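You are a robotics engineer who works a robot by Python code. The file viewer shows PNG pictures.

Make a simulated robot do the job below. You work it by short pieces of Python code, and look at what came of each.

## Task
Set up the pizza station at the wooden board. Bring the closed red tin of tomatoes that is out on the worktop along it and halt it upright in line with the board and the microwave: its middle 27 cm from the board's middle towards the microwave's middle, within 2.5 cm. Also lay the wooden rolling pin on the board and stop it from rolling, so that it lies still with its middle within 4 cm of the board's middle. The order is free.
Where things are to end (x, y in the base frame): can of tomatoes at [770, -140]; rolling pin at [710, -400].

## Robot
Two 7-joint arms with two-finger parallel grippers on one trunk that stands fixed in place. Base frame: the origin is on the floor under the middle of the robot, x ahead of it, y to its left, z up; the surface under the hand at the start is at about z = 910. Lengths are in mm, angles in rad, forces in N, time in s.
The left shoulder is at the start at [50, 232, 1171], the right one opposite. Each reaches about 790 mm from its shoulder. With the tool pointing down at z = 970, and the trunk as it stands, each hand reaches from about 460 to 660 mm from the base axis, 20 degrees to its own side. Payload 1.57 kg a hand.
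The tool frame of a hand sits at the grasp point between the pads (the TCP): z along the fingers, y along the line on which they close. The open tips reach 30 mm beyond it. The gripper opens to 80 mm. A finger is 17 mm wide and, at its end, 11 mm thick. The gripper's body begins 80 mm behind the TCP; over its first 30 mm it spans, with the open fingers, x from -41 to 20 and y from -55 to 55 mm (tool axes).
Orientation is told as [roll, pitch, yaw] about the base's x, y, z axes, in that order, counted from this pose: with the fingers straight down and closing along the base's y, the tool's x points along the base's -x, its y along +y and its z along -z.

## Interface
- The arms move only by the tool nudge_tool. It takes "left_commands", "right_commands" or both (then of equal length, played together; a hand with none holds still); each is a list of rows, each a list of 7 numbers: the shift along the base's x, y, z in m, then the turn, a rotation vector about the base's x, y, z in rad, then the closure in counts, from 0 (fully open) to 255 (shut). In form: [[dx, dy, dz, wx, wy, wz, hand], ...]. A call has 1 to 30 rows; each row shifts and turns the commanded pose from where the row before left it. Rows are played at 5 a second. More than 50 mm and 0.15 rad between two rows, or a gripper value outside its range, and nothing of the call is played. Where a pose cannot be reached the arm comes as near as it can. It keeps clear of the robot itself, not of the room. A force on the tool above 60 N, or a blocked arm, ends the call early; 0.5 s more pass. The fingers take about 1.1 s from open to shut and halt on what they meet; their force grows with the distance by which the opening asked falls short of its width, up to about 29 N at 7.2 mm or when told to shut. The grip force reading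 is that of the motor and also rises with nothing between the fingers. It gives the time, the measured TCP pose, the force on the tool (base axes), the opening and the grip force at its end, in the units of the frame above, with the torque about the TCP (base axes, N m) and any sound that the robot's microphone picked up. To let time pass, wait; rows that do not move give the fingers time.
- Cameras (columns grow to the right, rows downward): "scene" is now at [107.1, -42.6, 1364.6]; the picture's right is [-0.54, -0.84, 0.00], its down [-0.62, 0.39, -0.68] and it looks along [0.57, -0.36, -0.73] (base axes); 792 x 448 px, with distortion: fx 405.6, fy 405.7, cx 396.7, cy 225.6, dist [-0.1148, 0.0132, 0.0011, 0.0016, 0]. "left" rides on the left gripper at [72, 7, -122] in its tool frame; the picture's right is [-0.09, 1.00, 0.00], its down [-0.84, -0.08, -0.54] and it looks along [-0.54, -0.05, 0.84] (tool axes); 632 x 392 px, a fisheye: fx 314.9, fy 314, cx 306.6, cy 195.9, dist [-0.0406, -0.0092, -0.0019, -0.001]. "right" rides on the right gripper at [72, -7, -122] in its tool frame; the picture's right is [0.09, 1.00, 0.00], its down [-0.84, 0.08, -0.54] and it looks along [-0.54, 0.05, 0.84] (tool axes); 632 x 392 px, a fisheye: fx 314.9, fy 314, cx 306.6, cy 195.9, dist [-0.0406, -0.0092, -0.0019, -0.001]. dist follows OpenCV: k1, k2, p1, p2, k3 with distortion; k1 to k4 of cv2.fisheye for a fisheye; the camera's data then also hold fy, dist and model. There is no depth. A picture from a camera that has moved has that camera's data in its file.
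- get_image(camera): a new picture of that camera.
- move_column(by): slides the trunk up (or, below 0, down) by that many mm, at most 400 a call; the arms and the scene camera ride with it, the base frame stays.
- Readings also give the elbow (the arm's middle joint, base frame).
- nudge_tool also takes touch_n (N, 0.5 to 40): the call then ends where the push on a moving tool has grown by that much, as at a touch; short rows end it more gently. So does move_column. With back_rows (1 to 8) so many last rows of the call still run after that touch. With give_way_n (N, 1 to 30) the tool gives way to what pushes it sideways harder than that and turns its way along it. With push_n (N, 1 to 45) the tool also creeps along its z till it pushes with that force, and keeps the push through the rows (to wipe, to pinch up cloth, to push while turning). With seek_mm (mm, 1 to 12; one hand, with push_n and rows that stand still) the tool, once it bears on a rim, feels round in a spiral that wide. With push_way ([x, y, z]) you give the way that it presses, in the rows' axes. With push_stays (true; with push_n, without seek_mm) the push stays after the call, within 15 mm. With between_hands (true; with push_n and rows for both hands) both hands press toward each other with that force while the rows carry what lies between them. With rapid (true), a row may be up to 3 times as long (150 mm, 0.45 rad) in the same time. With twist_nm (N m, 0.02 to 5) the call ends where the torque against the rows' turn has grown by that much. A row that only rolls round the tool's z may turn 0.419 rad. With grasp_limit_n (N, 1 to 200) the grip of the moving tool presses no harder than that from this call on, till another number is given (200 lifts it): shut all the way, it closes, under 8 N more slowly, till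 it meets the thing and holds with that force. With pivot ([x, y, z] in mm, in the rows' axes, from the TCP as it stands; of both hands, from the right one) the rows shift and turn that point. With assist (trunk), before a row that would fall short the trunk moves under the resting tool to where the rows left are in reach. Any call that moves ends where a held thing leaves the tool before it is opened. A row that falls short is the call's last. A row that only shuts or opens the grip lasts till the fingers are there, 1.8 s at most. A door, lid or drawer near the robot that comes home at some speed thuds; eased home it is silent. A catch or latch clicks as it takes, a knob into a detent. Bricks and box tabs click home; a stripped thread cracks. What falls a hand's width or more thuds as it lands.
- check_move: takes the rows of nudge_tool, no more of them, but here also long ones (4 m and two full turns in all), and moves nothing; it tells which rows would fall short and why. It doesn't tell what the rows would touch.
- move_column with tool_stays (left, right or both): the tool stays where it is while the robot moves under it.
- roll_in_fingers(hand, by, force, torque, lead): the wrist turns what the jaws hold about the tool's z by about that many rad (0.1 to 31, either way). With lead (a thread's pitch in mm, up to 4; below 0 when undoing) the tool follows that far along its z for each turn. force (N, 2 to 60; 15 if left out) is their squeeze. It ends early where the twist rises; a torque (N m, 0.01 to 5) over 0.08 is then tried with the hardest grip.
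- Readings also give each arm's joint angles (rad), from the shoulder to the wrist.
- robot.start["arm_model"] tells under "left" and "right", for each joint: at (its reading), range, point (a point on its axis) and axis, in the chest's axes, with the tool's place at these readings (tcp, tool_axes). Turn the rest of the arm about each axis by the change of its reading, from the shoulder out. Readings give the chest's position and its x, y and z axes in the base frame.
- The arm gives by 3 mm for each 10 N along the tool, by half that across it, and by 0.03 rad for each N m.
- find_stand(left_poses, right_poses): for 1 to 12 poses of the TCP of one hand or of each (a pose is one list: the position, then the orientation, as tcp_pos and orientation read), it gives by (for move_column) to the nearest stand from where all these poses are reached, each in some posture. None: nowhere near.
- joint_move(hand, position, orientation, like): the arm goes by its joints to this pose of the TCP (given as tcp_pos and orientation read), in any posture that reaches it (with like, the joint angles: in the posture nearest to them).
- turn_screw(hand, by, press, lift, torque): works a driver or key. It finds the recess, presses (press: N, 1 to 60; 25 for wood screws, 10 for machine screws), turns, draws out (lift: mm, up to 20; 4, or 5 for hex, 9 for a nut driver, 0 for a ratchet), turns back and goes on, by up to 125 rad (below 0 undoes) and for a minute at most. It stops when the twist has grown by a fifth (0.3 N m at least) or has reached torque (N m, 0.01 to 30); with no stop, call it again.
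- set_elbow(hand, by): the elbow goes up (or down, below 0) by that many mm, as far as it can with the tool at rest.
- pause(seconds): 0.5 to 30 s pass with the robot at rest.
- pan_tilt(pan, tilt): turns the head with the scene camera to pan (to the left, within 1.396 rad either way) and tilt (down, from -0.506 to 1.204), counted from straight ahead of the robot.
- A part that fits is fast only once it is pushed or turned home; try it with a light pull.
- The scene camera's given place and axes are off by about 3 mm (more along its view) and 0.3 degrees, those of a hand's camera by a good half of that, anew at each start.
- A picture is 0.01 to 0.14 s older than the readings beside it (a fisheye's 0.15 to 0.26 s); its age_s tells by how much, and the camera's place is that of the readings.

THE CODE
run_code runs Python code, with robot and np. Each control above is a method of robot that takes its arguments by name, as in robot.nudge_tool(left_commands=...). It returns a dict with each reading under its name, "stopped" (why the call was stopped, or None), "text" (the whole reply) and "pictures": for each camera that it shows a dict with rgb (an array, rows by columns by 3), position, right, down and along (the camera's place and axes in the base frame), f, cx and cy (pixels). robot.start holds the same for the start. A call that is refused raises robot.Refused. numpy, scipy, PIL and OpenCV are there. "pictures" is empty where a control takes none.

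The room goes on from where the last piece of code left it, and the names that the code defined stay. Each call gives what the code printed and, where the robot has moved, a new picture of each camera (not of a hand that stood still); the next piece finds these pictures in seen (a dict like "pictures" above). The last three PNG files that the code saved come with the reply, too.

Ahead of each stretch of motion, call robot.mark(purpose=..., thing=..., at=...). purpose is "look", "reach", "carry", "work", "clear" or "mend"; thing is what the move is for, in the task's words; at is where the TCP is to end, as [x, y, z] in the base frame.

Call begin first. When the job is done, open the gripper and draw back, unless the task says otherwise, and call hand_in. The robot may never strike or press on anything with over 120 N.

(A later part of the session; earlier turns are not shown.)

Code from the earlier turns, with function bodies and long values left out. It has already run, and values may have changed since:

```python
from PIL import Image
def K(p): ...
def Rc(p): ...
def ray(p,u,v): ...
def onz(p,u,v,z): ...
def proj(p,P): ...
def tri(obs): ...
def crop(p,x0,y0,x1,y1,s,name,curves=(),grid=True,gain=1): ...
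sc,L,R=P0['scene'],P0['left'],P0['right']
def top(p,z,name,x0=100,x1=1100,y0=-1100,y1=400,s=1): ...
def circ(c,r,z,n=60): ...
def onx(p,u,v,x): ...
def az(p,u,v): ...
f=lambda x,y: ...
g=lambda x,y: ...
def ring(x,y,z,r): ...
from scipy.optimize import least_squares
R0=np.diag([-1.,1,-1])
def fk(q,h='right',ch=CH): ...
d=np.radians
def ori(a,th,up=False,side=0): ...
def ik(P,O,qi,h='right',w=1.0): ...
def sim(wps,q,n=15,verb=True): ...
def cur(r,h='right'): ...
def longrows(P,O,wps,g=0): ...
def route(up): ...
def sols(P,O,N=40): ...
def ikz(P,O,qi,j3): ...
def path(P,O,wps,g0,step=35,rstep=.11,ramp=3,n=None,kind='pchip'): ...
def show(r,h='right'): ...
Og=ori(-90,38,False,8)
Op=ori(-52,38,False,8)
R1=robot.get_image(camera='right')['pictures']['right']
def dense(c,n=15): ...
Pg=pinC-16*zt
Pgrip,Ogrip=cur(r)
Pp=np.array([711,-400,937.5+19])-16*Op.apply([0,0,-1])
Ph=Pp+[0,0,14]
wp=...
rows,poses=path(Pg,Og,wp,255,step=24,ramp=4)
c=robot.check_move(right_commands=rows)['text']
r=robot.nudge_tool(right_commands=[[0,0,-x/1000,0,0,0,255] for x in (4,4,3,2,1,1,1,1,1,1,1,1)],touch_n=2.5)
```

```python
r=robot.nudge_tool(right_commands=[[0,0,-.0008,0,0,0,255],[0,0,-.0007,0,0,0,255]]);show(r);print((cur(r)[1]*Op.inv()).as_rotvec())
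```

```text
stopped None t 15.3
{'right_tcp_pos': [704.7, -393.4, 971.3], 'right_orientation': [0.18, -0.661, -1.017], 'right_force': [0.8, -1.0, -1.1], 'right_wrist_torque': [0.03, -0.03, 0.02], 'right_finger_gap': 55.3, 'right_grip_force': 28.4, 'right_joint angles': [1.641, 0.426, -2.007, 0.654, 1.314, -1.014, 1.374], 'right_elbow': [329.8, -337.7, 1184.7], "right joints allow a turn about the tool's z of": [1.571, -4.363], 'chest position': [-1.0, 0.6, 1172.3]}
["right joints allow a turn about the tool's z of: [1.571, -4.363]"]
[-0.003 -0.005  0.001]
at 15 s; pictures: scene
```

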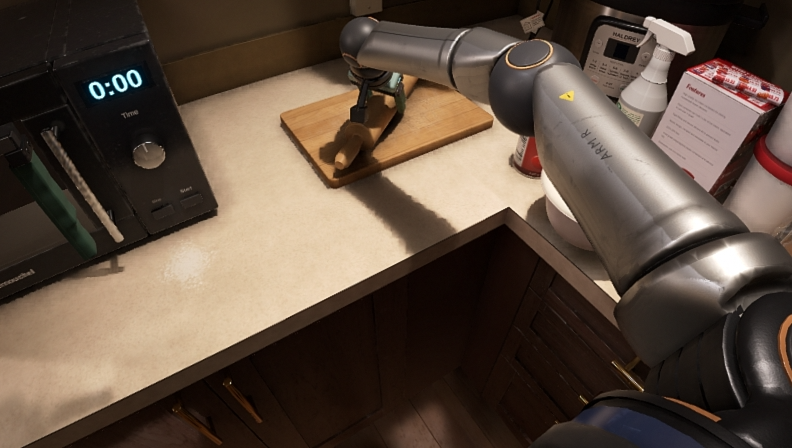

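```python
robot.mark(purpose='work',thing='rolling pin',at=r['right_tcp_pos'])
a0=robot.get_image(camera='right')['pictures']['right']
r=robot.nudge_tool(right_commands=[[0,0,0,0,0,0,c] for c in (88,76,62)]);show(r)
import time
time.sleep(.3)
g1=robot.get_image(camera='right');time.sleep(1.0);g2=robot.get_image(camera='right')
a1,a2=g1['pictures']['right'],g2['pictures']['right'];print(g1['text'],g2['text'])
def edges(p):
    o=[]
    for v in (20,60,100):
        row=p['rgb'][v-2:v+3].astype(float).mean((0,2));g=np.gradient(row)
        i=190+np.argmin(g[190:270]);j=385+np.argmax(g[385:500])
        o.append([round(float((np.arange(k-3,k+4)*abs(g[k-3:k+4])).sum()/abs(g[k-3:k+4]).sum()),1) for k in (i,j)])
    return o
for a in (a0,a1,a2): print(edges(a))
Image.fromarray(np.hstack([a1['rgb'],a2['rgb']])).save('a.png')
```

```text
stopped None t 17.4
{'right_tcp_pos': [704.5, -393.6, 970.9], 'right_orientation': [0.176, -0.654, -1.014], 'right_force': [0.2, 0.1, -0.2], 'right_mean force': [0.06, -0.15, -1.08], 'right_wrist_torque': [0.0, 0.01, 0.01], 'right_finger_gap': 60.4, 'right_grip_force': 0.1, 'right_joint angles': [1.635, 0.421, -1.998, 0.641, 1.319, -1.018, 1.358], 'right_elbow': [328.6, -336.6, 1183.1], "right joints allow a turn about the tool's z of": [1.571, -4.363], 'chest position': [-1.3, 0.8, 1172.3]}
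["right joints allow a turn about the tool's z of: [1.571, -4.363]"]
taken taken
[[216.9, 475.1], [221.3, 453.0], [230.3, 417.0]]
[[216.9, 475.2], [221.4, 456.1], [223.0, 417.5]]
[[216.8, 475.2], [221.4, 456.1], [223.0, 417.5]]
at 17 s; pictures: scene, right, a.png
```

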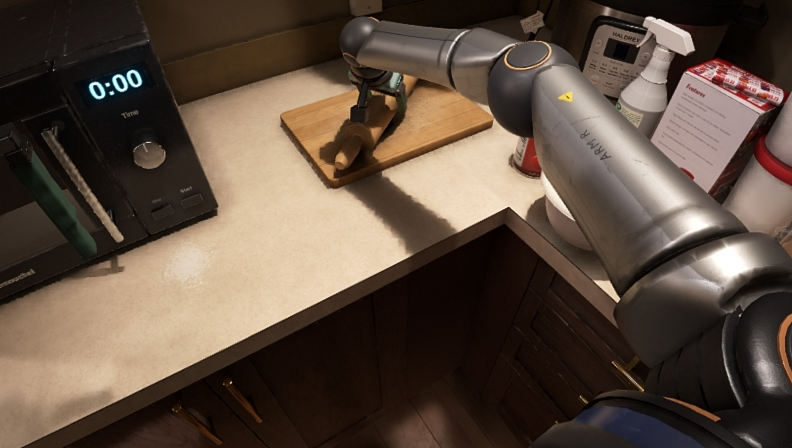

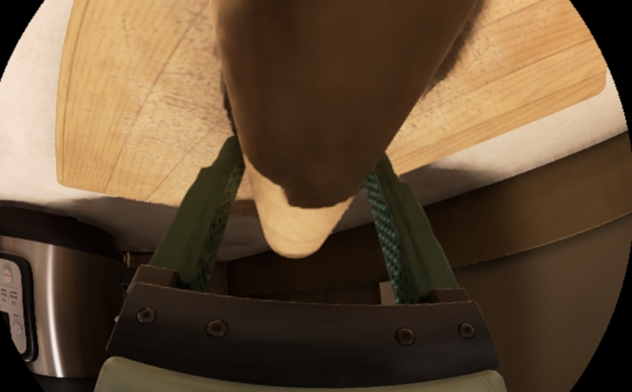

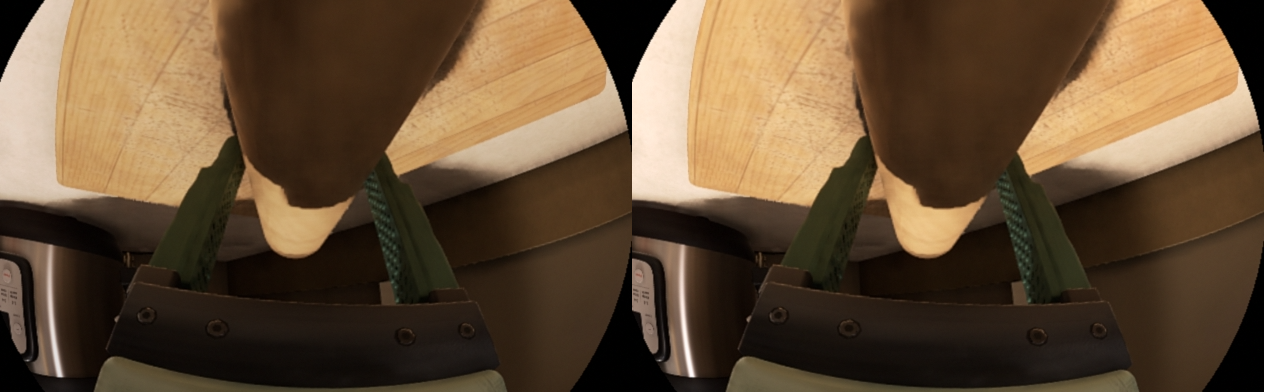

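```python
obs=[(R,149,103),(R,157,71),(R,180,47),(R,212,38),(R,250,48),(R,275,73),(R,283.5,105),(R,275,139),(R,250,164),(R,160,140),
(sc,540,179),(sc,547,160),(sc,562,152),(sc,635,162),(sc,655,180),(sc,664.5,203),(sc,658,222),
(R1,75,180),(R1,82,160),(R1,110,152),(R1,140,156),(R1,165,167),(R1,85,212),(R1,105,231)]
def f(x): return [np.linalg.norm(onz(p,u,v,x[2])[:2]-x[:2])-x[3] for p,u,v in obs]
s=least_squares(f,[295,-497,1000,87]);print(s.x,np.round(s.fun,1));B=s.x
# can from tangent azimuths
h=lambda x,y:(180+(x+.5)/4-.5,(y+.5)/4-.5)
l3=[az(R1,*h(*q)) for q in [(196,770),(188,870),(181,950)]];r3=[az(R1,*h(*q)) for q in [(393,810),(397,880),(401,960)]]
a3=(np.mean(l3)+np.mean(r3))/2
t=np.linalg.solve(np.array([[np.cos(-0.97186),-np.cos(a3)],[np.sin(-0.97186),-np.sin(a3)]]),(R1['position']-sc['position'])[:2])
print(R1['position'][:2]+t[1]*np.array([np.cos(a3),np.sin(a3)]),2*t[1]*np.sin((np.mean(l3)-np.mean(r3))/2))
# hand points in the tool frame
hp=[]
for sg in (-1,1):
    for z in np.linspace(-80,30,12):
        for x in (-10,10): hp.append([x,sg*(52 if z>0 else 58 if z>-60 else 64),z])
for x in (-41,20):
    for y in np.linspace(-55,55,7):
        for z in (-80,-95,-115): hp.append([x,y,z])
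for y in (-23,9):
    for x,z in [(86,-113),(100,-136),(60,-130)]: hp.append([x,y,z])
hp=np.array(hp,float)
def handpts(P,O): return P+(O.as_matrix()@R0@hp.T).T
def clr(W,c,rad,ztop): return np.hypot(np.maximum(np.linalg.norm(W[:,:2]-c,axis=1)-rad,0),np.maximum(W[:,2]-ztop,0)).min()
for z in (980,990):
    for a in (-70,-75,-80,-85,-90): print(z,a,round(clr(handpts(np.array([454.5,-553,z]),ori(a,53)),B[:2],B[3],B[2]+8),1))
```

```text
[ 298.862 -506.575  999.014   88.548] [-0.9  0.8  1.7  1.  -0.1 -1.2 -3.6 -5.7 -6.  -2.7  1.9  2.   0.9  4.5
 -1.4 -6.1 -6.2 -0.8  5.5  4.1  3.5  2.1  0.6  6.1]
[ 452.505 -548.632] -72.6554260703524
980 -70 0.0
980 -75 0.8
980 -80 1.1
980 -85 1.1
980 -90 3.6
990 -70 4.8
990 -75 4.6
990 -80 5.3
990 -85 7.0
990 -90 9.5
at 17 s; pictures: none, as the robot has not moved
```

```python
canC=np.array([454,-551.5]);Oc=ori(-96,52);zc=Oc.apply([0,0,-1]);Pc=np.r_[canC,985]-8*zc
print(Pc,[round(clr(handpts(Pc-k*zc,Oc),B[:2],B[3],B[2]+8),1) for k in (0,20,40,80)])
Ppre=Pc-80*zc
P,O=cur(r);zp=Op.apply([0,0,-1])
wp=[(P-35*zp,Op,0),(P-92*zp,Op,0),(np.array([555,-400,1066.]),ori(-74,45,False,4),0),(Ppre,Oc,0)]
rows,poses=path(P,Op,wp,0,step=26,ramp=4)
ax=np.array([np.cos(d(-52)),np.sin(d(-52)),0]);pc=np.array([712,-400,960.])
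def pinclr(W):
    D=W-pc;t=D@ax;rad=np.linalg.norm(D-np.outer(t,ax),axis=1)
    return min(np.hypot(np.maximum(abs(t)-128,0),np.maximum(rad-28,0)).min(),np.hypot(np.maximum(abs(t)-212,0),np.maximum(rad-14,0)).min())
fin=np.array([[x,sg*35,z] for x in (-9,9) for sg in (-1,1) for z in (-10,0,10,20,30)],float)
print([round(min(pinclr(handpts(p,o)),pinclr(p+(o.as_matrix()@R0@fin.T).T))) for p,o in poses])
print(len(rows),robot.check_move(right_commands=rows)['text'])
rt=[('back',P-92*zp,Op),('pre',Ppre,Oc),('can',Pc,Oc),('c1',(490,-420,990),ori(-65,52)),('c2',(485,-230,990),ori(-20,52)),('c3',(570,-140,990),ori(0,52)),('goal',(762,-138,990),ori(8,52))]
print(robot.check_move(right_commands=longrows(P,Op,rt))['text'])
```

```text
[ 454.659 -545.23   989.925] [np.float64(12.4), np.float64(12.4), np.float64(13.6), np.float64(21.8)]
[7, 7, 7, 14, 28, 38, 42, 50, 65, 84, 104, 125, 131, 132, 134, 135, 136]
17 every row is in reach
every row is in reach
at 17 s; pictures: scene
```

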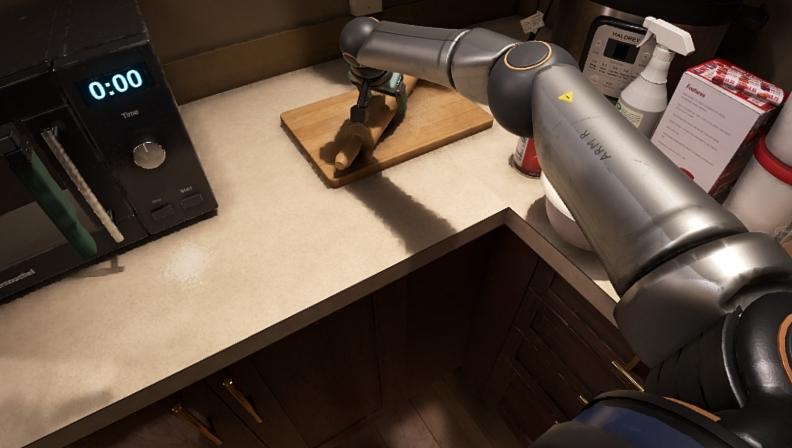

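```python
robot.mark(purpose='clear',thing='rolling pin',at=P.tolist())
r=robot.nudge_tool(right_commands=[[0,0,0,0,0,0,0]])
robot.mark(purpose='reach',thing='tin of tomatoes',at=Pc.tolist())
r=robot.nudge_tool(right_commands=rows);show(r);print(Ppre,(cur(r)[1]*Oc.inv()).as_rotvec())
```

```text
stopped None t 21.8
{'right_tcp_pos': [459.9, -483.8, 1038.3], 'right_orientation': [-0.002, -0.908, -1.668], 'right_force': [0.4, 0.3, 0.3], 'right_wrist_torque': [0.0, -0.01, 0.02], 'right_finger_gap': 79.9, 'right_grip_force': 0.0, 'right_joint angles': [2.025, 0.874, -2.25, 1.58, 1.166, -1.847, 2.243], 'right_elbow': [237.2, -450.5, 1246.3], "right joints allow a turn about the tool's z of": [0.698, -5.236], 'chest position': [-1.4, 0.8, 1171.4]}
["right joints allow a turn about the tool's z of: [0.698, -5.236]"]
[ 461.249 -482.535 1039.178] [-0.     0.001  0.006]
at 22 s; pictures: scene, right
```

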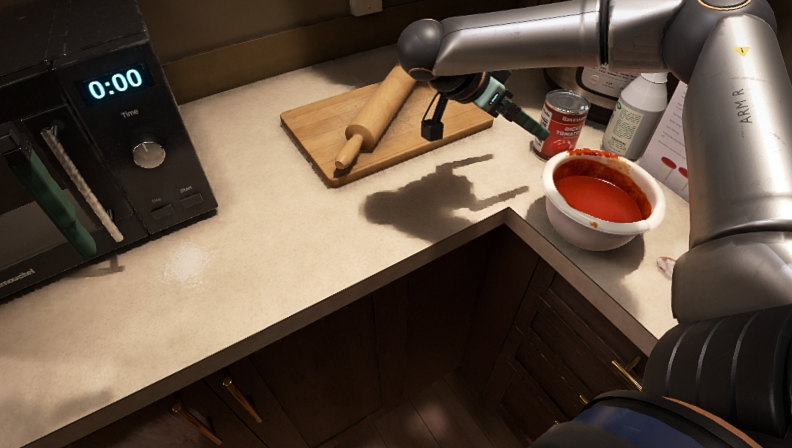

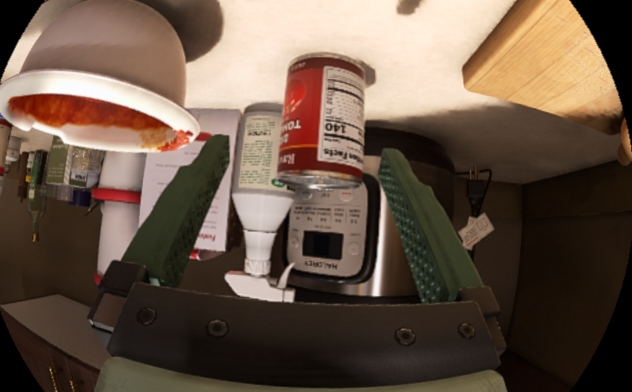

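```python
print(r['text'])
s2=robot.get_image(camera='scene')['pictures']['scene'];R2=robot.get_image(camera='right')['pictures']['right']
print(onz(s2,566.5,102,1019))
c=onz(s2,566.5,102,1019)[:2]
cv=[circ(c,37,1019),circ(c,37,910)]
crop(s2,490,60,680,260,6,'a.png',cv+[circ(B[:2],B[3],B[2])])
crop(R2,200,30,440,220,6,'b.png',cv)
Image.fromarray(np.hstack([seen['right']['rgb'],R2['rgb']])).save('c.png')
```

```text
time_s: 21.8
left_tcp_pos: [405.4, 113.8, 1154.5]
left_orientation: [0.0, 0.0, 0.0]
left_force: [-0.5, -0.2, -0.4]
left_wrist_torque: [0.01, -0.03, -0.04]
left_finger_gap: 80.3
left_grip_force: 0.0
left_joint angles: [2.058, 0.525, -1.557, 1.656, -1.122, 1.784, -1.958]
left_elbow: [282.5, 360.8, 1294.2]
right_tcp_pos: [459.9, -483.8, 1038.3]
right_orientation: [-0.002, -0.908, -1.668]
right_force: [0.4, 0.3, 0.3]
right_wrist_torque: [0.0, -0.01, 0.02]
right_finger_gap: 79.9
right_grip_force: 0.0
right_joint angles: [2.025, 0.874, -2.25, 1.58, 1.166, -1.847, 2.243]
right_elbow: [237.2, -450.5, 1246.3]
right joints allow a turn about the tool's z of: [0.698, -5.236]
trunk travel left (down, up): [-340.0, 102.0]
chest position: [-1.4, 0.8, 1171.4]
chest axes: [[1.0, 0.0, 0.0001], [0.0, 1.0, 0.0], [-0.0001, 0.0, 1.0]]
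head pan, tilt: [-0.565, 0.824]
[ 464.514 -608.537 1019.   ]
at 22 s; pictures: a.png, b.png, c.png
```

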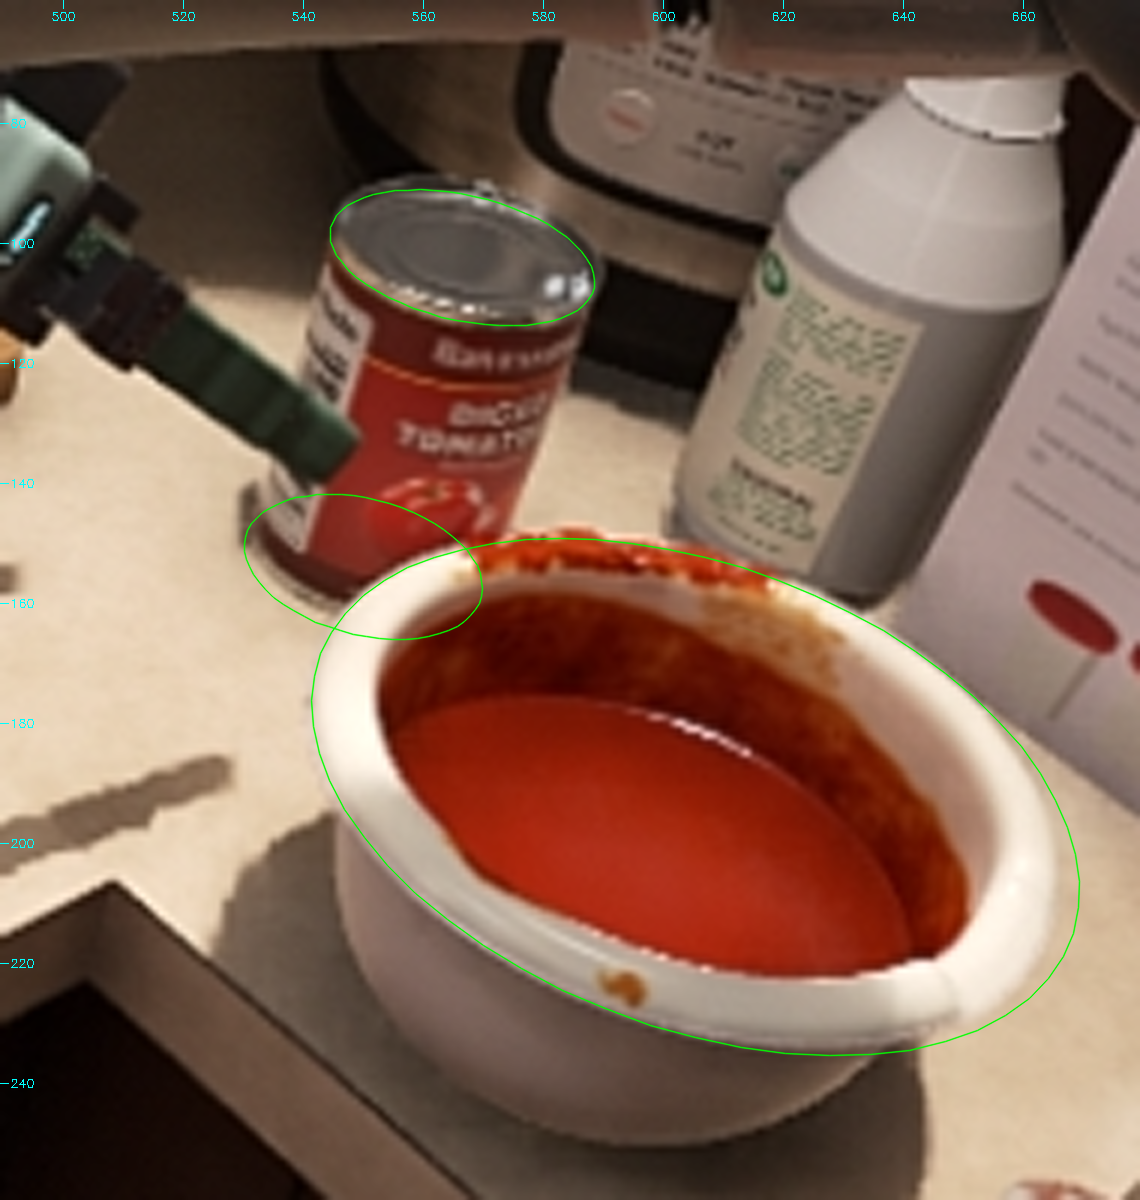

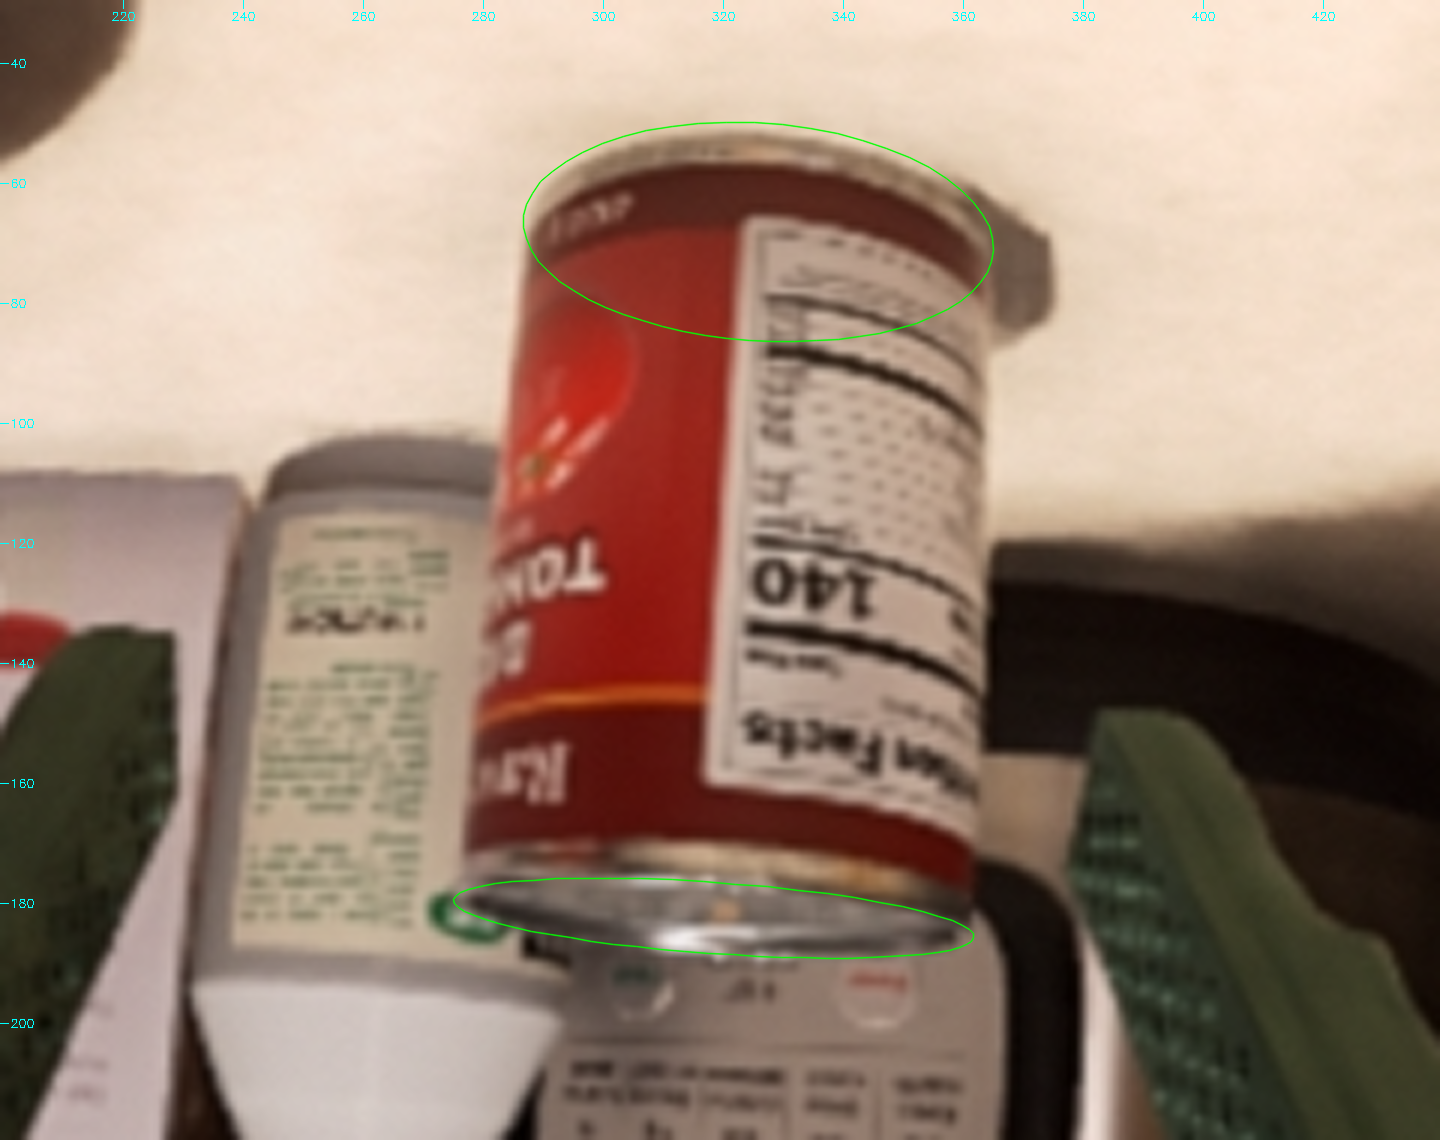

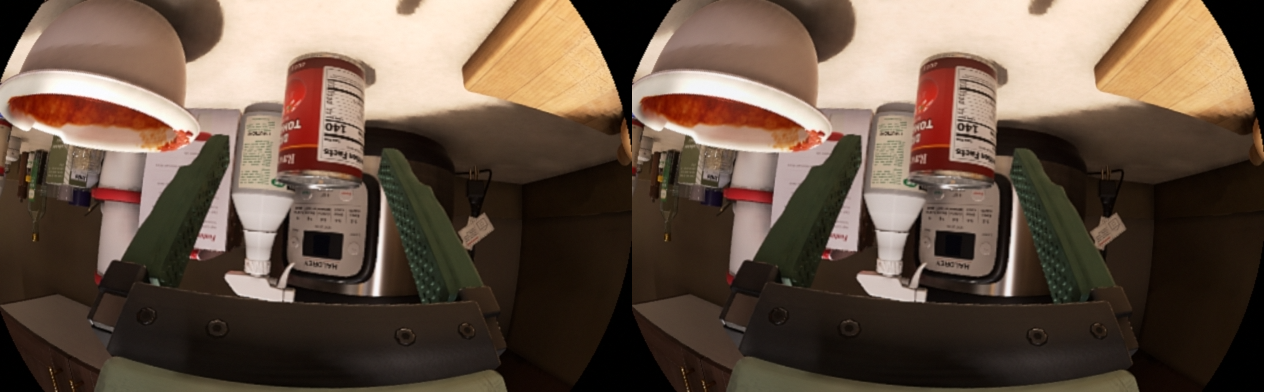

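```python
P,O=cur(r);Rt=O.as_matrix()@R0
for y in (-39.95,39.95):
    print(y,[np.round(proj(R2,P+Rt@np.array([x,y,30]))[0],1) for x in (8.5,-8.5)])
h=lambda x,y:(200+(x+.5)/6-.5,30+(y+.5)/6-.5)
print([h(*q) for q in [(174,633),(178,790),(1098,709),(1068,865)]])
l3=[az(R2,*h(*q)) for q in [(521,290),(510,400),(496,530),(480,680),(467,820)]];r3=[az(R2,*h(*q)) for q in [(992,300),(990,560),(986,640),(982,730),(975,850)]]
print(l3,r3);a3=(np.mean(l3)+np.mean(r3))/2
f=lambda x,y:(490+(x+.5)/6-.5,60+(y+.5)/6-.5)
l=[az(s2,*f(*q)) for q in [(324,275),(300,355),(260,475)]];rr_=[az(s2,*f(*q)) for q in [(585,325),(552,415),(512,520)]];print(l,rr_)
a1=(np.mean(l)+np.mean(rr_))/2
t=np.linalg.solve(np.array([[np.cos(a1),-np.cos(a3)],[np.sin(a1),-np.sin(a3)]]),(R2['position']-s2['position'])[:2])
print(R2['position'][:2]+t[1]*np.array([np.cos(a3),np.sin(a3)]),2*t[1]*np.sin((np.mean(l3)-np.mean(r3))/2),2*t[0]*np.sin((np.mean(l)-np.mean(rr_))/2))
print('bottom front',onz(R2,*h(750,130),910),'bottle front',onz(R2,*h(400,436),910),'pot',onz(R2,*h(1020,580),910))
# pin
print('pin near tip',onz(s2,340,165,960))
crop(s2,270,50,500,200,6,'a.png',[np.array([pc+ax*k]) for k in (-211,-127,0,127)])
```

```text
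-39.95 [array([230.7, 139. ]), array([231.2, 167.1])]
39.95 [array([379.4, 151.4]), array([373.5, 178.5])]
[(228.58333333333334, 135.08333333333331), (229.25, 161.25), (382.58333333333337, 147.75), (377.58333333333337, 173.75)]
[np.float64(-1.7220216221936737), np.float64(-1.72134538394087), np.float64(-1.7215108807451853), np.float64(-1.722092473648898), np.float64(-1.7220322766009006)] [np.float64(-1.4472847960741915), np.float64(-1.4459102903376446), np.float64(-1.4468300917987413), np.float64(-1.4472719085892565), np.float64(-1.4482708703985068)]
[np.float64(-0.9548089818546112), np.float64(-0.9540433245760586), np.float64(-0.9512251892622249)] [np.float64(-1.0644599309191345), np.float64(-1.0643385172385198), np.float64(-1.0637471802147995)]
[ 464.931 -610.948] -73.5416797000934 74.3976383506823
bottom front [ 463.001 -573.809  910.   ] bottle front [ 392.545 -698.883  910.   ] pot [ 529.321 -767.429  910.   ]
pin near tip [ 582.408 -237.215  960.   ]
at 22 s; pictures: a.png
```

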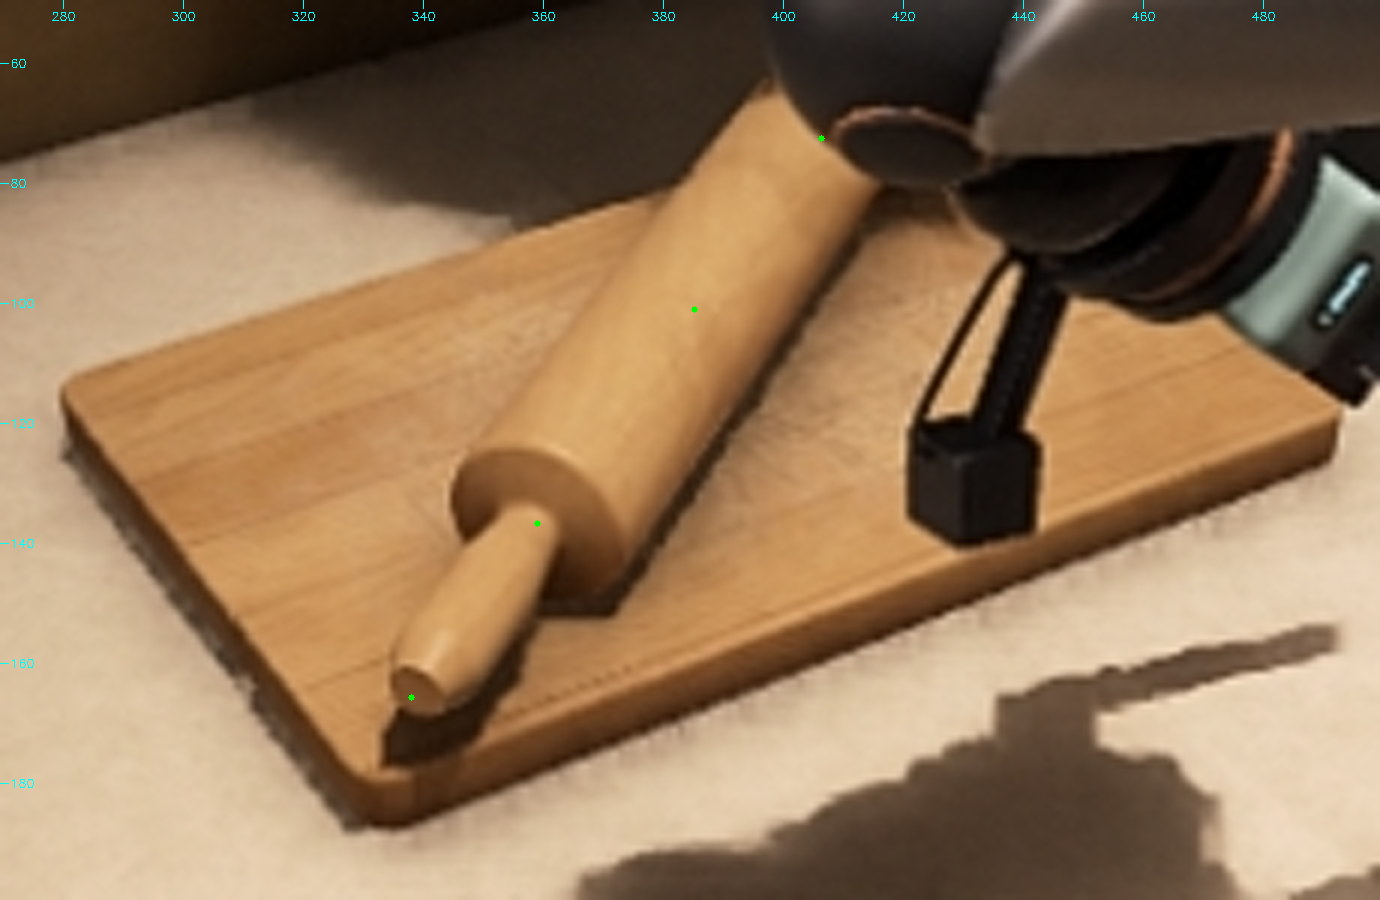

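```python
canC=np.array([464.5,-611]);Oc=ori(-90,52);zc=Oc.apply([0,0,-1]);Pc=np.r_[canC,983]-6*zc
rows,poses=path(P,ori(-96,52),[(Pc-62*zc,Oc,0),(Pc-30*zc,Oc,0),(Pc,Oc,0)],0,step=15,ramp=4)
print(Pc,[round(clr(handpts(p,o),B[:2],B[3],B[2]+8)) for p,o in poses])
c=robot.check_move(right_commands=rows)['text'];print(len(rows),c)
if 'every row' in c:
    robot.mark(purpose='reach',thing='tin of tomatoes',at=Pc.tolist())
    r=robot.nudge_tool(right_commands=rows);show(r);print((cur(r)[1]*Oc.inv()).as_rotvec())
```

```text
[ 464.5   -606.272  986.694] [20, 21, 22, 24, 27, 27, 28, 30, 30, 30, 26, 25, 25, 25]
14 every row is in reach
stopped None t 24.9
{'right_tcp_pos': [464.7, -604.4, 987.0], 'right_orientation': [0.003, -0.907, -1.573], 'right_force': [0.5, -0.2, 0.5], 'right_wrist_torque': [0.01, -0.01, -0.02], 'right_finger_gap': 79.9, 'right_grip_force': 0.2, 'right_joint angles': [1.826, 1.103, -2.136, 1.412, 0.874, -1.564, 1.969], 'right_elbow': [195.5, -487.1, 1200.7], "right joints allow a turn about the tool's z of": [1.047, -5.061], 'chest position': [-0.3, -0.4, 1173.6]}
["right joints allow a turn about the tool's z of: [1.047, -5.061]"]
[ 0.001 -0.002  0.   ]
at 25 s; pictures: scene, right
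```

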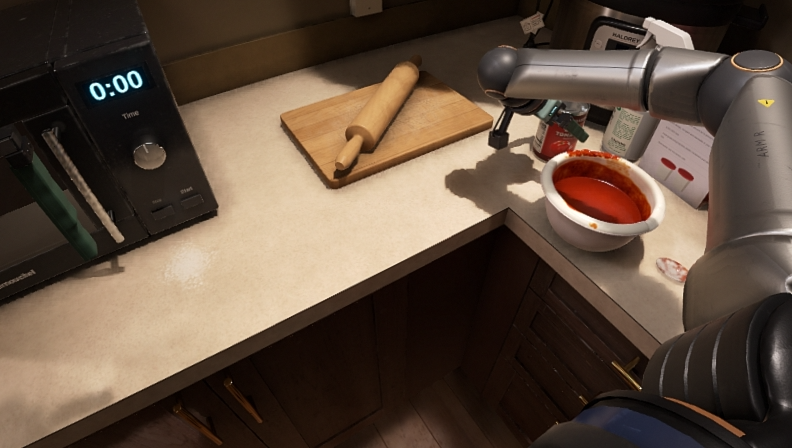

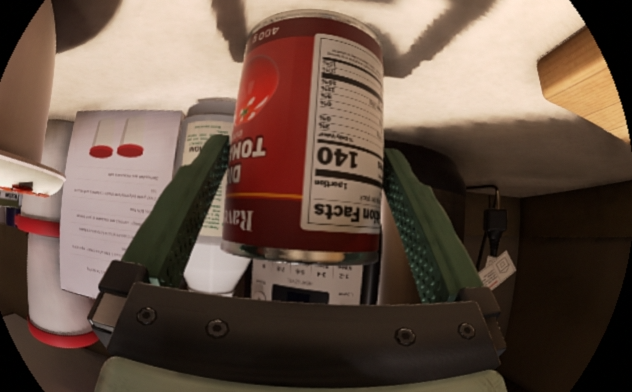

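```python
r=robot.nudge_tool(right_commands=[[0,0,0,0,0,0,255]]);show(r)
R3=robot.get_image(camera='right')['pictures']['right'];s3=robot.get_image(camera='scene')['pictures']['scene'];L3=robot.get_image(camera='left')['pictures']['left']
crop(R3,180,0,440,290,4,'a.png',[circ(canC,37,1017),circ(canC,37,910)])
G=np.array([767,-137.])
mw=np.array([[637,-42,925],[637,475,925],[637,475,1200],[637,-42,1200],[637,-42,925.]])
crop(L3,100,150,632,330,3,'b.png',[dense(mw),circ(G,37,910)],gain=1.3)
crop(s3,100,0,520,260,3,'c.png',[dense(mw),circ(G,37,910),circ(G,37,1018)]+[np.array([pc+ax*k]) for k in (-211,0,211)],gain=1.5)
```

```text
stopped None t 25.9
{'right_tcp_pos': [464.7, -604.3, 986.9], 'right_orientation': [0.003, -0.907, -1.571], 'right_force': [0.4, 0.0, -0.4], 'right_mean force': [0.04, -0.18, 0.14], 'right_wrist_torque': [-0.01, 0.0, 0.01], 'right_finger_gap': 74.5, 'right_grip_force': 29.1, 'right_joint angles': [1.826, 1.103, -2.136, 1.414, 0.874, -1.564, 1.969], 'right_elbow': [195.5, -487.1, 1200.7], "right joints allow a turn about the tool's z of": [1.047, -5.061], 'chest position': [-0.3, -0.4, 1173.6]}
["right joints allow a turn about the tool's z of: [1.047, -5.061]"]
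at 26 s; pictures: scene, right, a.png, b.png, c.png
```

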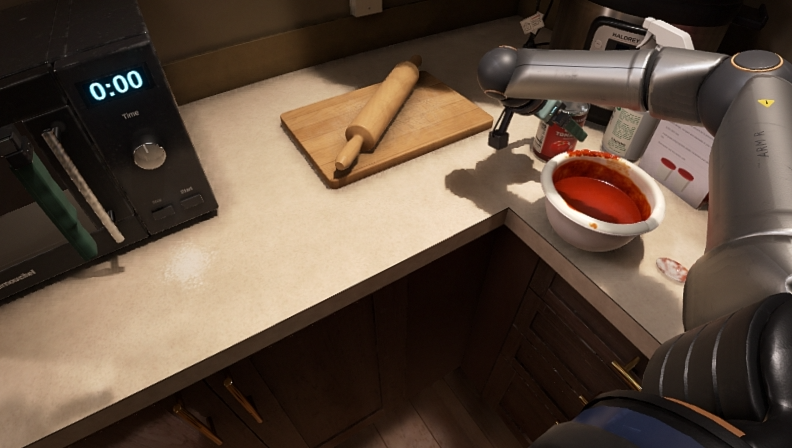

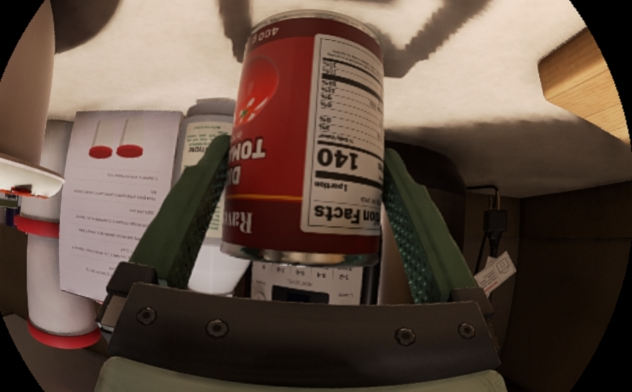

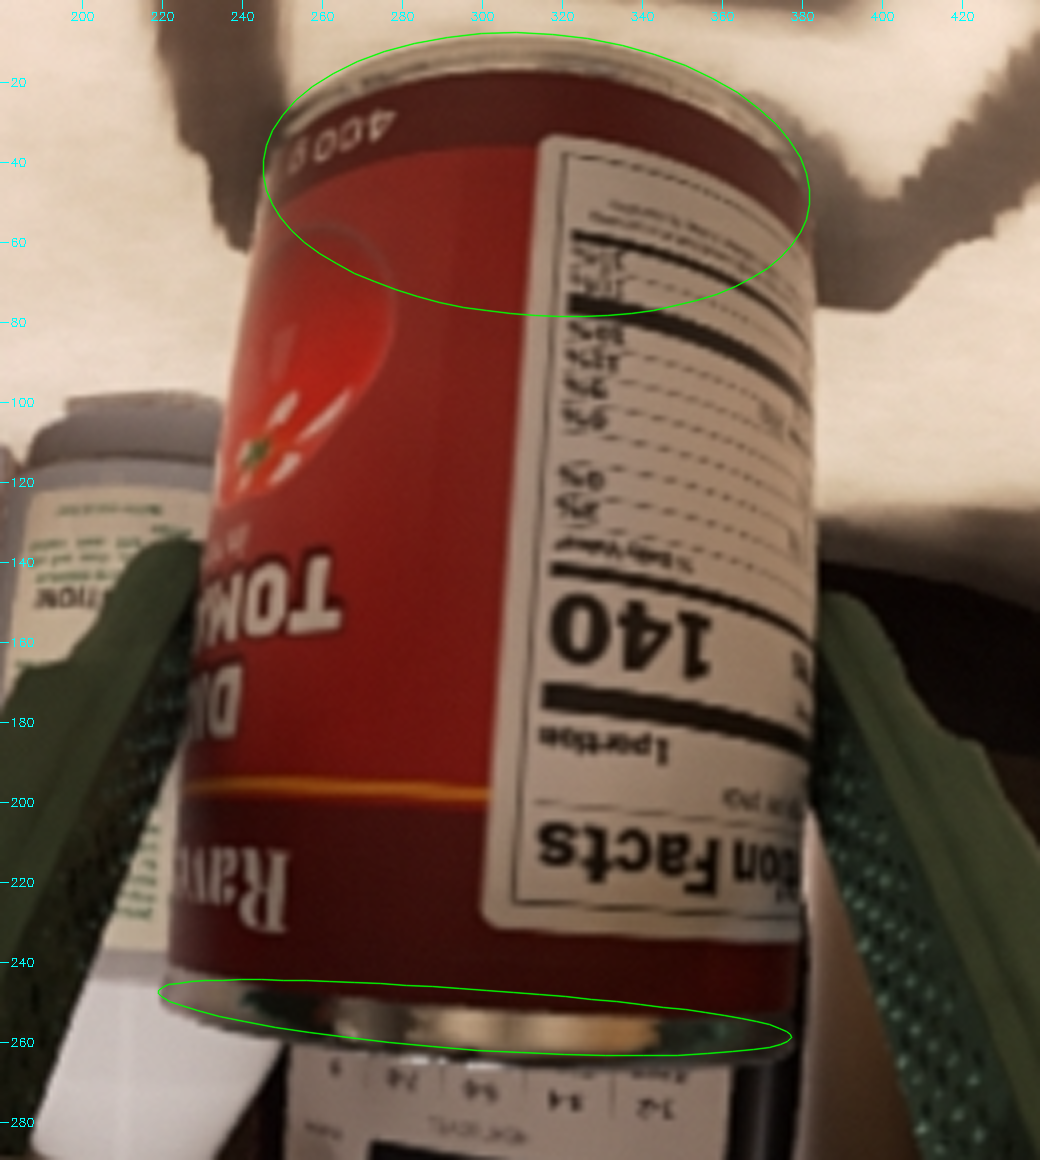

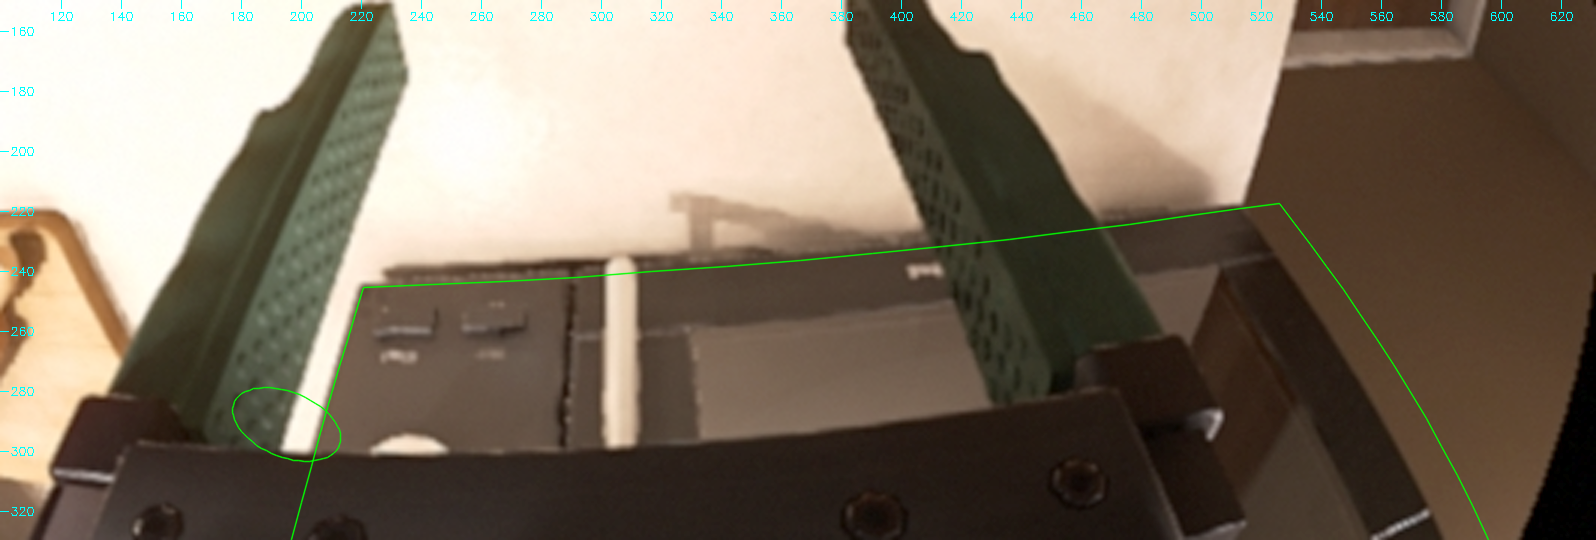

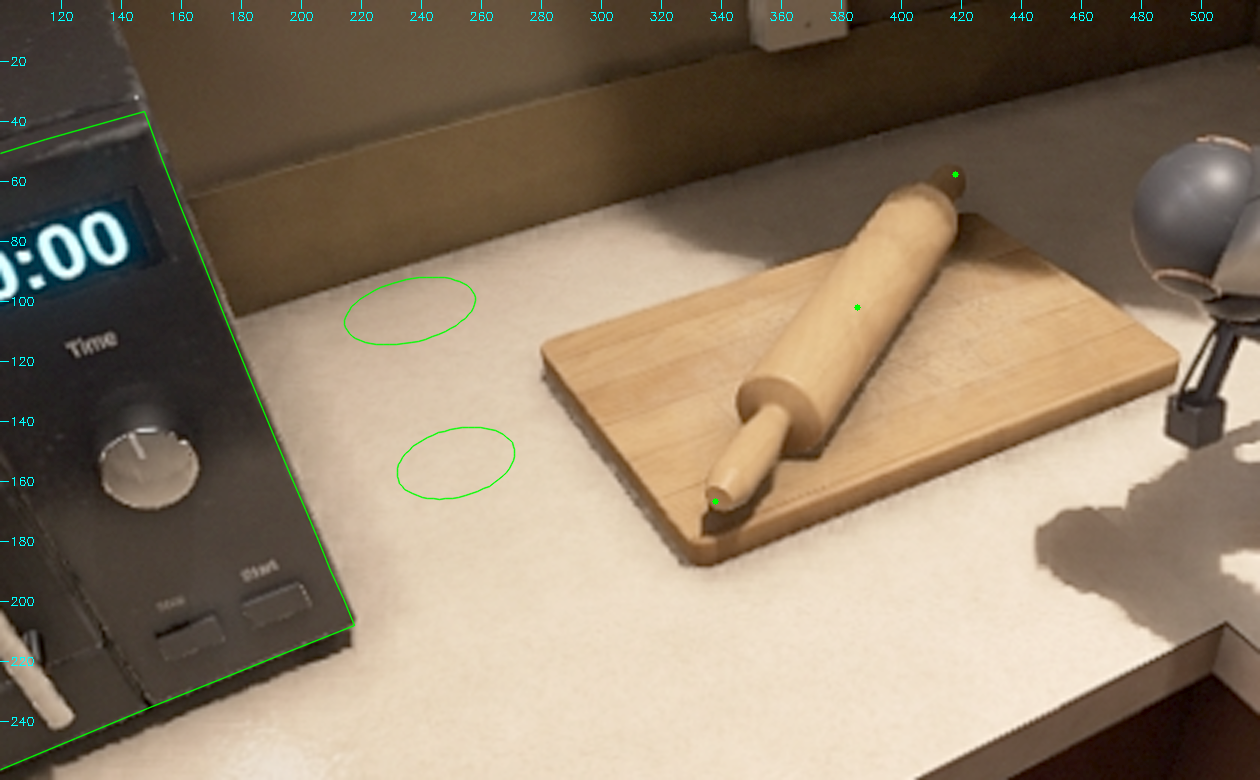

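```python
P,O=cur(r);off=6.5;zc0=P[2];H=zc0+2.5
def W(x,y,a,z=H): return (np.array([x-off*np.cos(d(a)),y-off*np.sin(d(a)),z]),ori(a,52),255)
wp=[W(465,-600,-90),W(476,-510,-83),W(486,-380,-58),W(494,-250,-28),W(512,-185,-13),W(555,-146,-2),W(620,-137,4),W(767,-137,6)]
rows,poses=path(P,Oc,wp,255,step=27,ramp=5)
def mwclr(Wp): return np.hypot(np.maximum(630-Wp[:,0],0),np.maximum(-42-Wp[:,1],0)).min()
res=[]
for p,o in poses:
    u=o.apply([0,0,-1])[:2];cc=p[:2]+off*u/np.linalg.norm(u);cp=circ(cc,38,960);Wp=np.vstack([handpts(p,o),cp])
    res.append([clr(Wp,B[:2],B[3],B[2]+8),pinclr(Wp),mwclr(Wp),np.hypot(np.maximum(588-cp[:,0],0),np.maximum(cp[:,1]+219,0)).min()])
m=np.min(res,0);print('bowl, pin, microwave, board',m)
c=robot.check_move(right_commands=rows)['text'];print(len(rows),c)
if 'every row' in c and m.min()>20:
    robot.mark(purpose='carry',thing='tin of tomatoes',at=wp[-1][0].tolist())
    r=robot.nudge_tool(right_commands=rows);show(r);print(wp[-1][0],(cur(r)[1]*wp[-1][1].inv()).as_rotvec())
```

```text
bowl, pin, microwave, board [19.223 32.242 35.784 40.827]
Traceback (most recent call last):
  File "code25", line 11, in <module>
    c=robot.check_move(right_commands=rows)['text'];print(len(rows),c)
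      ~~~~~~~~~~~~~~~~^^^^^^^^^^^^^^^^^^^^^
Refused: the rows must be a list of 1 to 30 entries
at 26 s; pictures: none, as the robot has not moved
```

```python
wp=[W(465,-600,-90),W(480,-510,-87),W(488,-380,-62),W(494,-250,-30),W(512,-185,-14),W(555,-146,-3),W(620,-137,3),W(767,-137,6)]
rows,poses=path(P,Oc,wp,255,step=27,ramp=4,n=30)
res=[]
for p,o in poses:
    u=o.apply([0,0,-1])[:2];cc=p[:2]+off*u/np.linalg.norm(u);cp=circ(cc,38,960);Wp=np.vstack([handpts(p,o),cp])
    res.append([clr(Wp,B[:2],B[3],B[2]+8),pinclr(Wp),mwclr(Wp),np.hypot(np.maximum(588-cp[:,0],0),np.maximum(cp[:,1]+219,0)).min()])
m=np.min(res,0);print('bowl, pin, microwave, board',m,np.linalg.norm(np.array(rows)[:,3:6],axis=1).max())
c=robot.check_move(right_commands=rows)['text'];print(len(rows),c)
if 'every row' in c and m.min()>20:
    robot.mark(purpose='carry',thing='tin of tomatoes',at=wp[-1][0].tolist())
    r=robot.nudge_tool(right_commands=rows);show(r);print(wp[-1][0],(cur(r)[1]*wp[-1][1].inv()).as_rotvec())
```

```text
bowl, pin, microwave, board [20.037 31.563 35.187 40.625] 0.11399125494394896
30 every row is in reach
stopped None t 32.6
{'right_tcp_pos': [760.3, -139.6, 988.8], 'right_orientation': [0.002, -0.904, 0.106], 'right_force': [-0.4, -1.2, -3.6], 'right_wrist_torque': [-0.01, 0.07, 0.02], 'right_finger_gap': 74.5, 'right_grip_force': 28.3, 'right_joint angles': [1.627, 0.202, -1.997, 0.752, 1.314, -0.548, 0.782], 'right_elbow': [343.6, -273.9, 1176.6], "right joints allow a turn about the tool's z of": [2.269, -3.84], 'chest position': [0.8, -0.1, 1171.3]}
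["right joints allow a turn about the tool's z of: [2.269, -3.84]"]
[ 760.536 -137.679  989.4  ] [0.001 0.004 0.003]
at 33 s; pictures: scene, right
```

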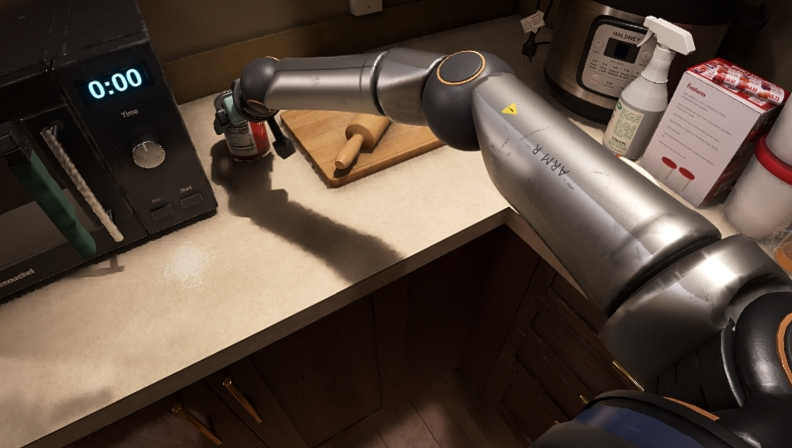

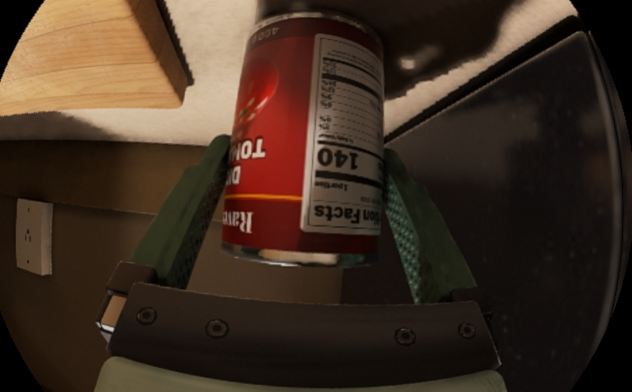

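```python
r=robot.nudge_tool(right_commands=[[0,0,-.001,0,0,0,255]]*4,touch_n=4);show(r)
s4=robot.get_image(camera='scene')['pictures']['scene']
crop(s4,180,50,340,190,6,'a.png',[circ((767,-139),37.5,910)],gain=1.5)
```

```text
stopped stopped in row 4 (right hand): the force on the tool changed by as much as was asked; the commanded pose now lies on the row's line, as far along as the tool got t 34.2
{'right_tcp_pos': [761.2, -138.6, 986.0], 'right_orientation': [0.003, -0.907, 0.105], 'right_force': [0.3, -1.0, -1.9], 'right_wrist_torque': [-0.01, -0.01, 0.03], 'right_finger_gap': 74.5, 'right_grip_force': 28.5, 'right_joint angles': [1.62, 0.199, -1.995, 0.745, 1.309, -0.545, 0.784], 'right_elbow': [341.4, -274.1, 1177.0], "right joints allow a turn about the tool's z of": [2.269, -3.84], 'chest position': [0.5, -0.2, 1171.3]}
["right joints allow a turn about the tool's z of: [2.269, -3.84]", "stopped in row 4 (right hand): the force on the tool changed by as much as was asked; the commanded pose now lies on the row's line, as far along as the tool got"]
at 34 s; pictures: scene, a.png
```

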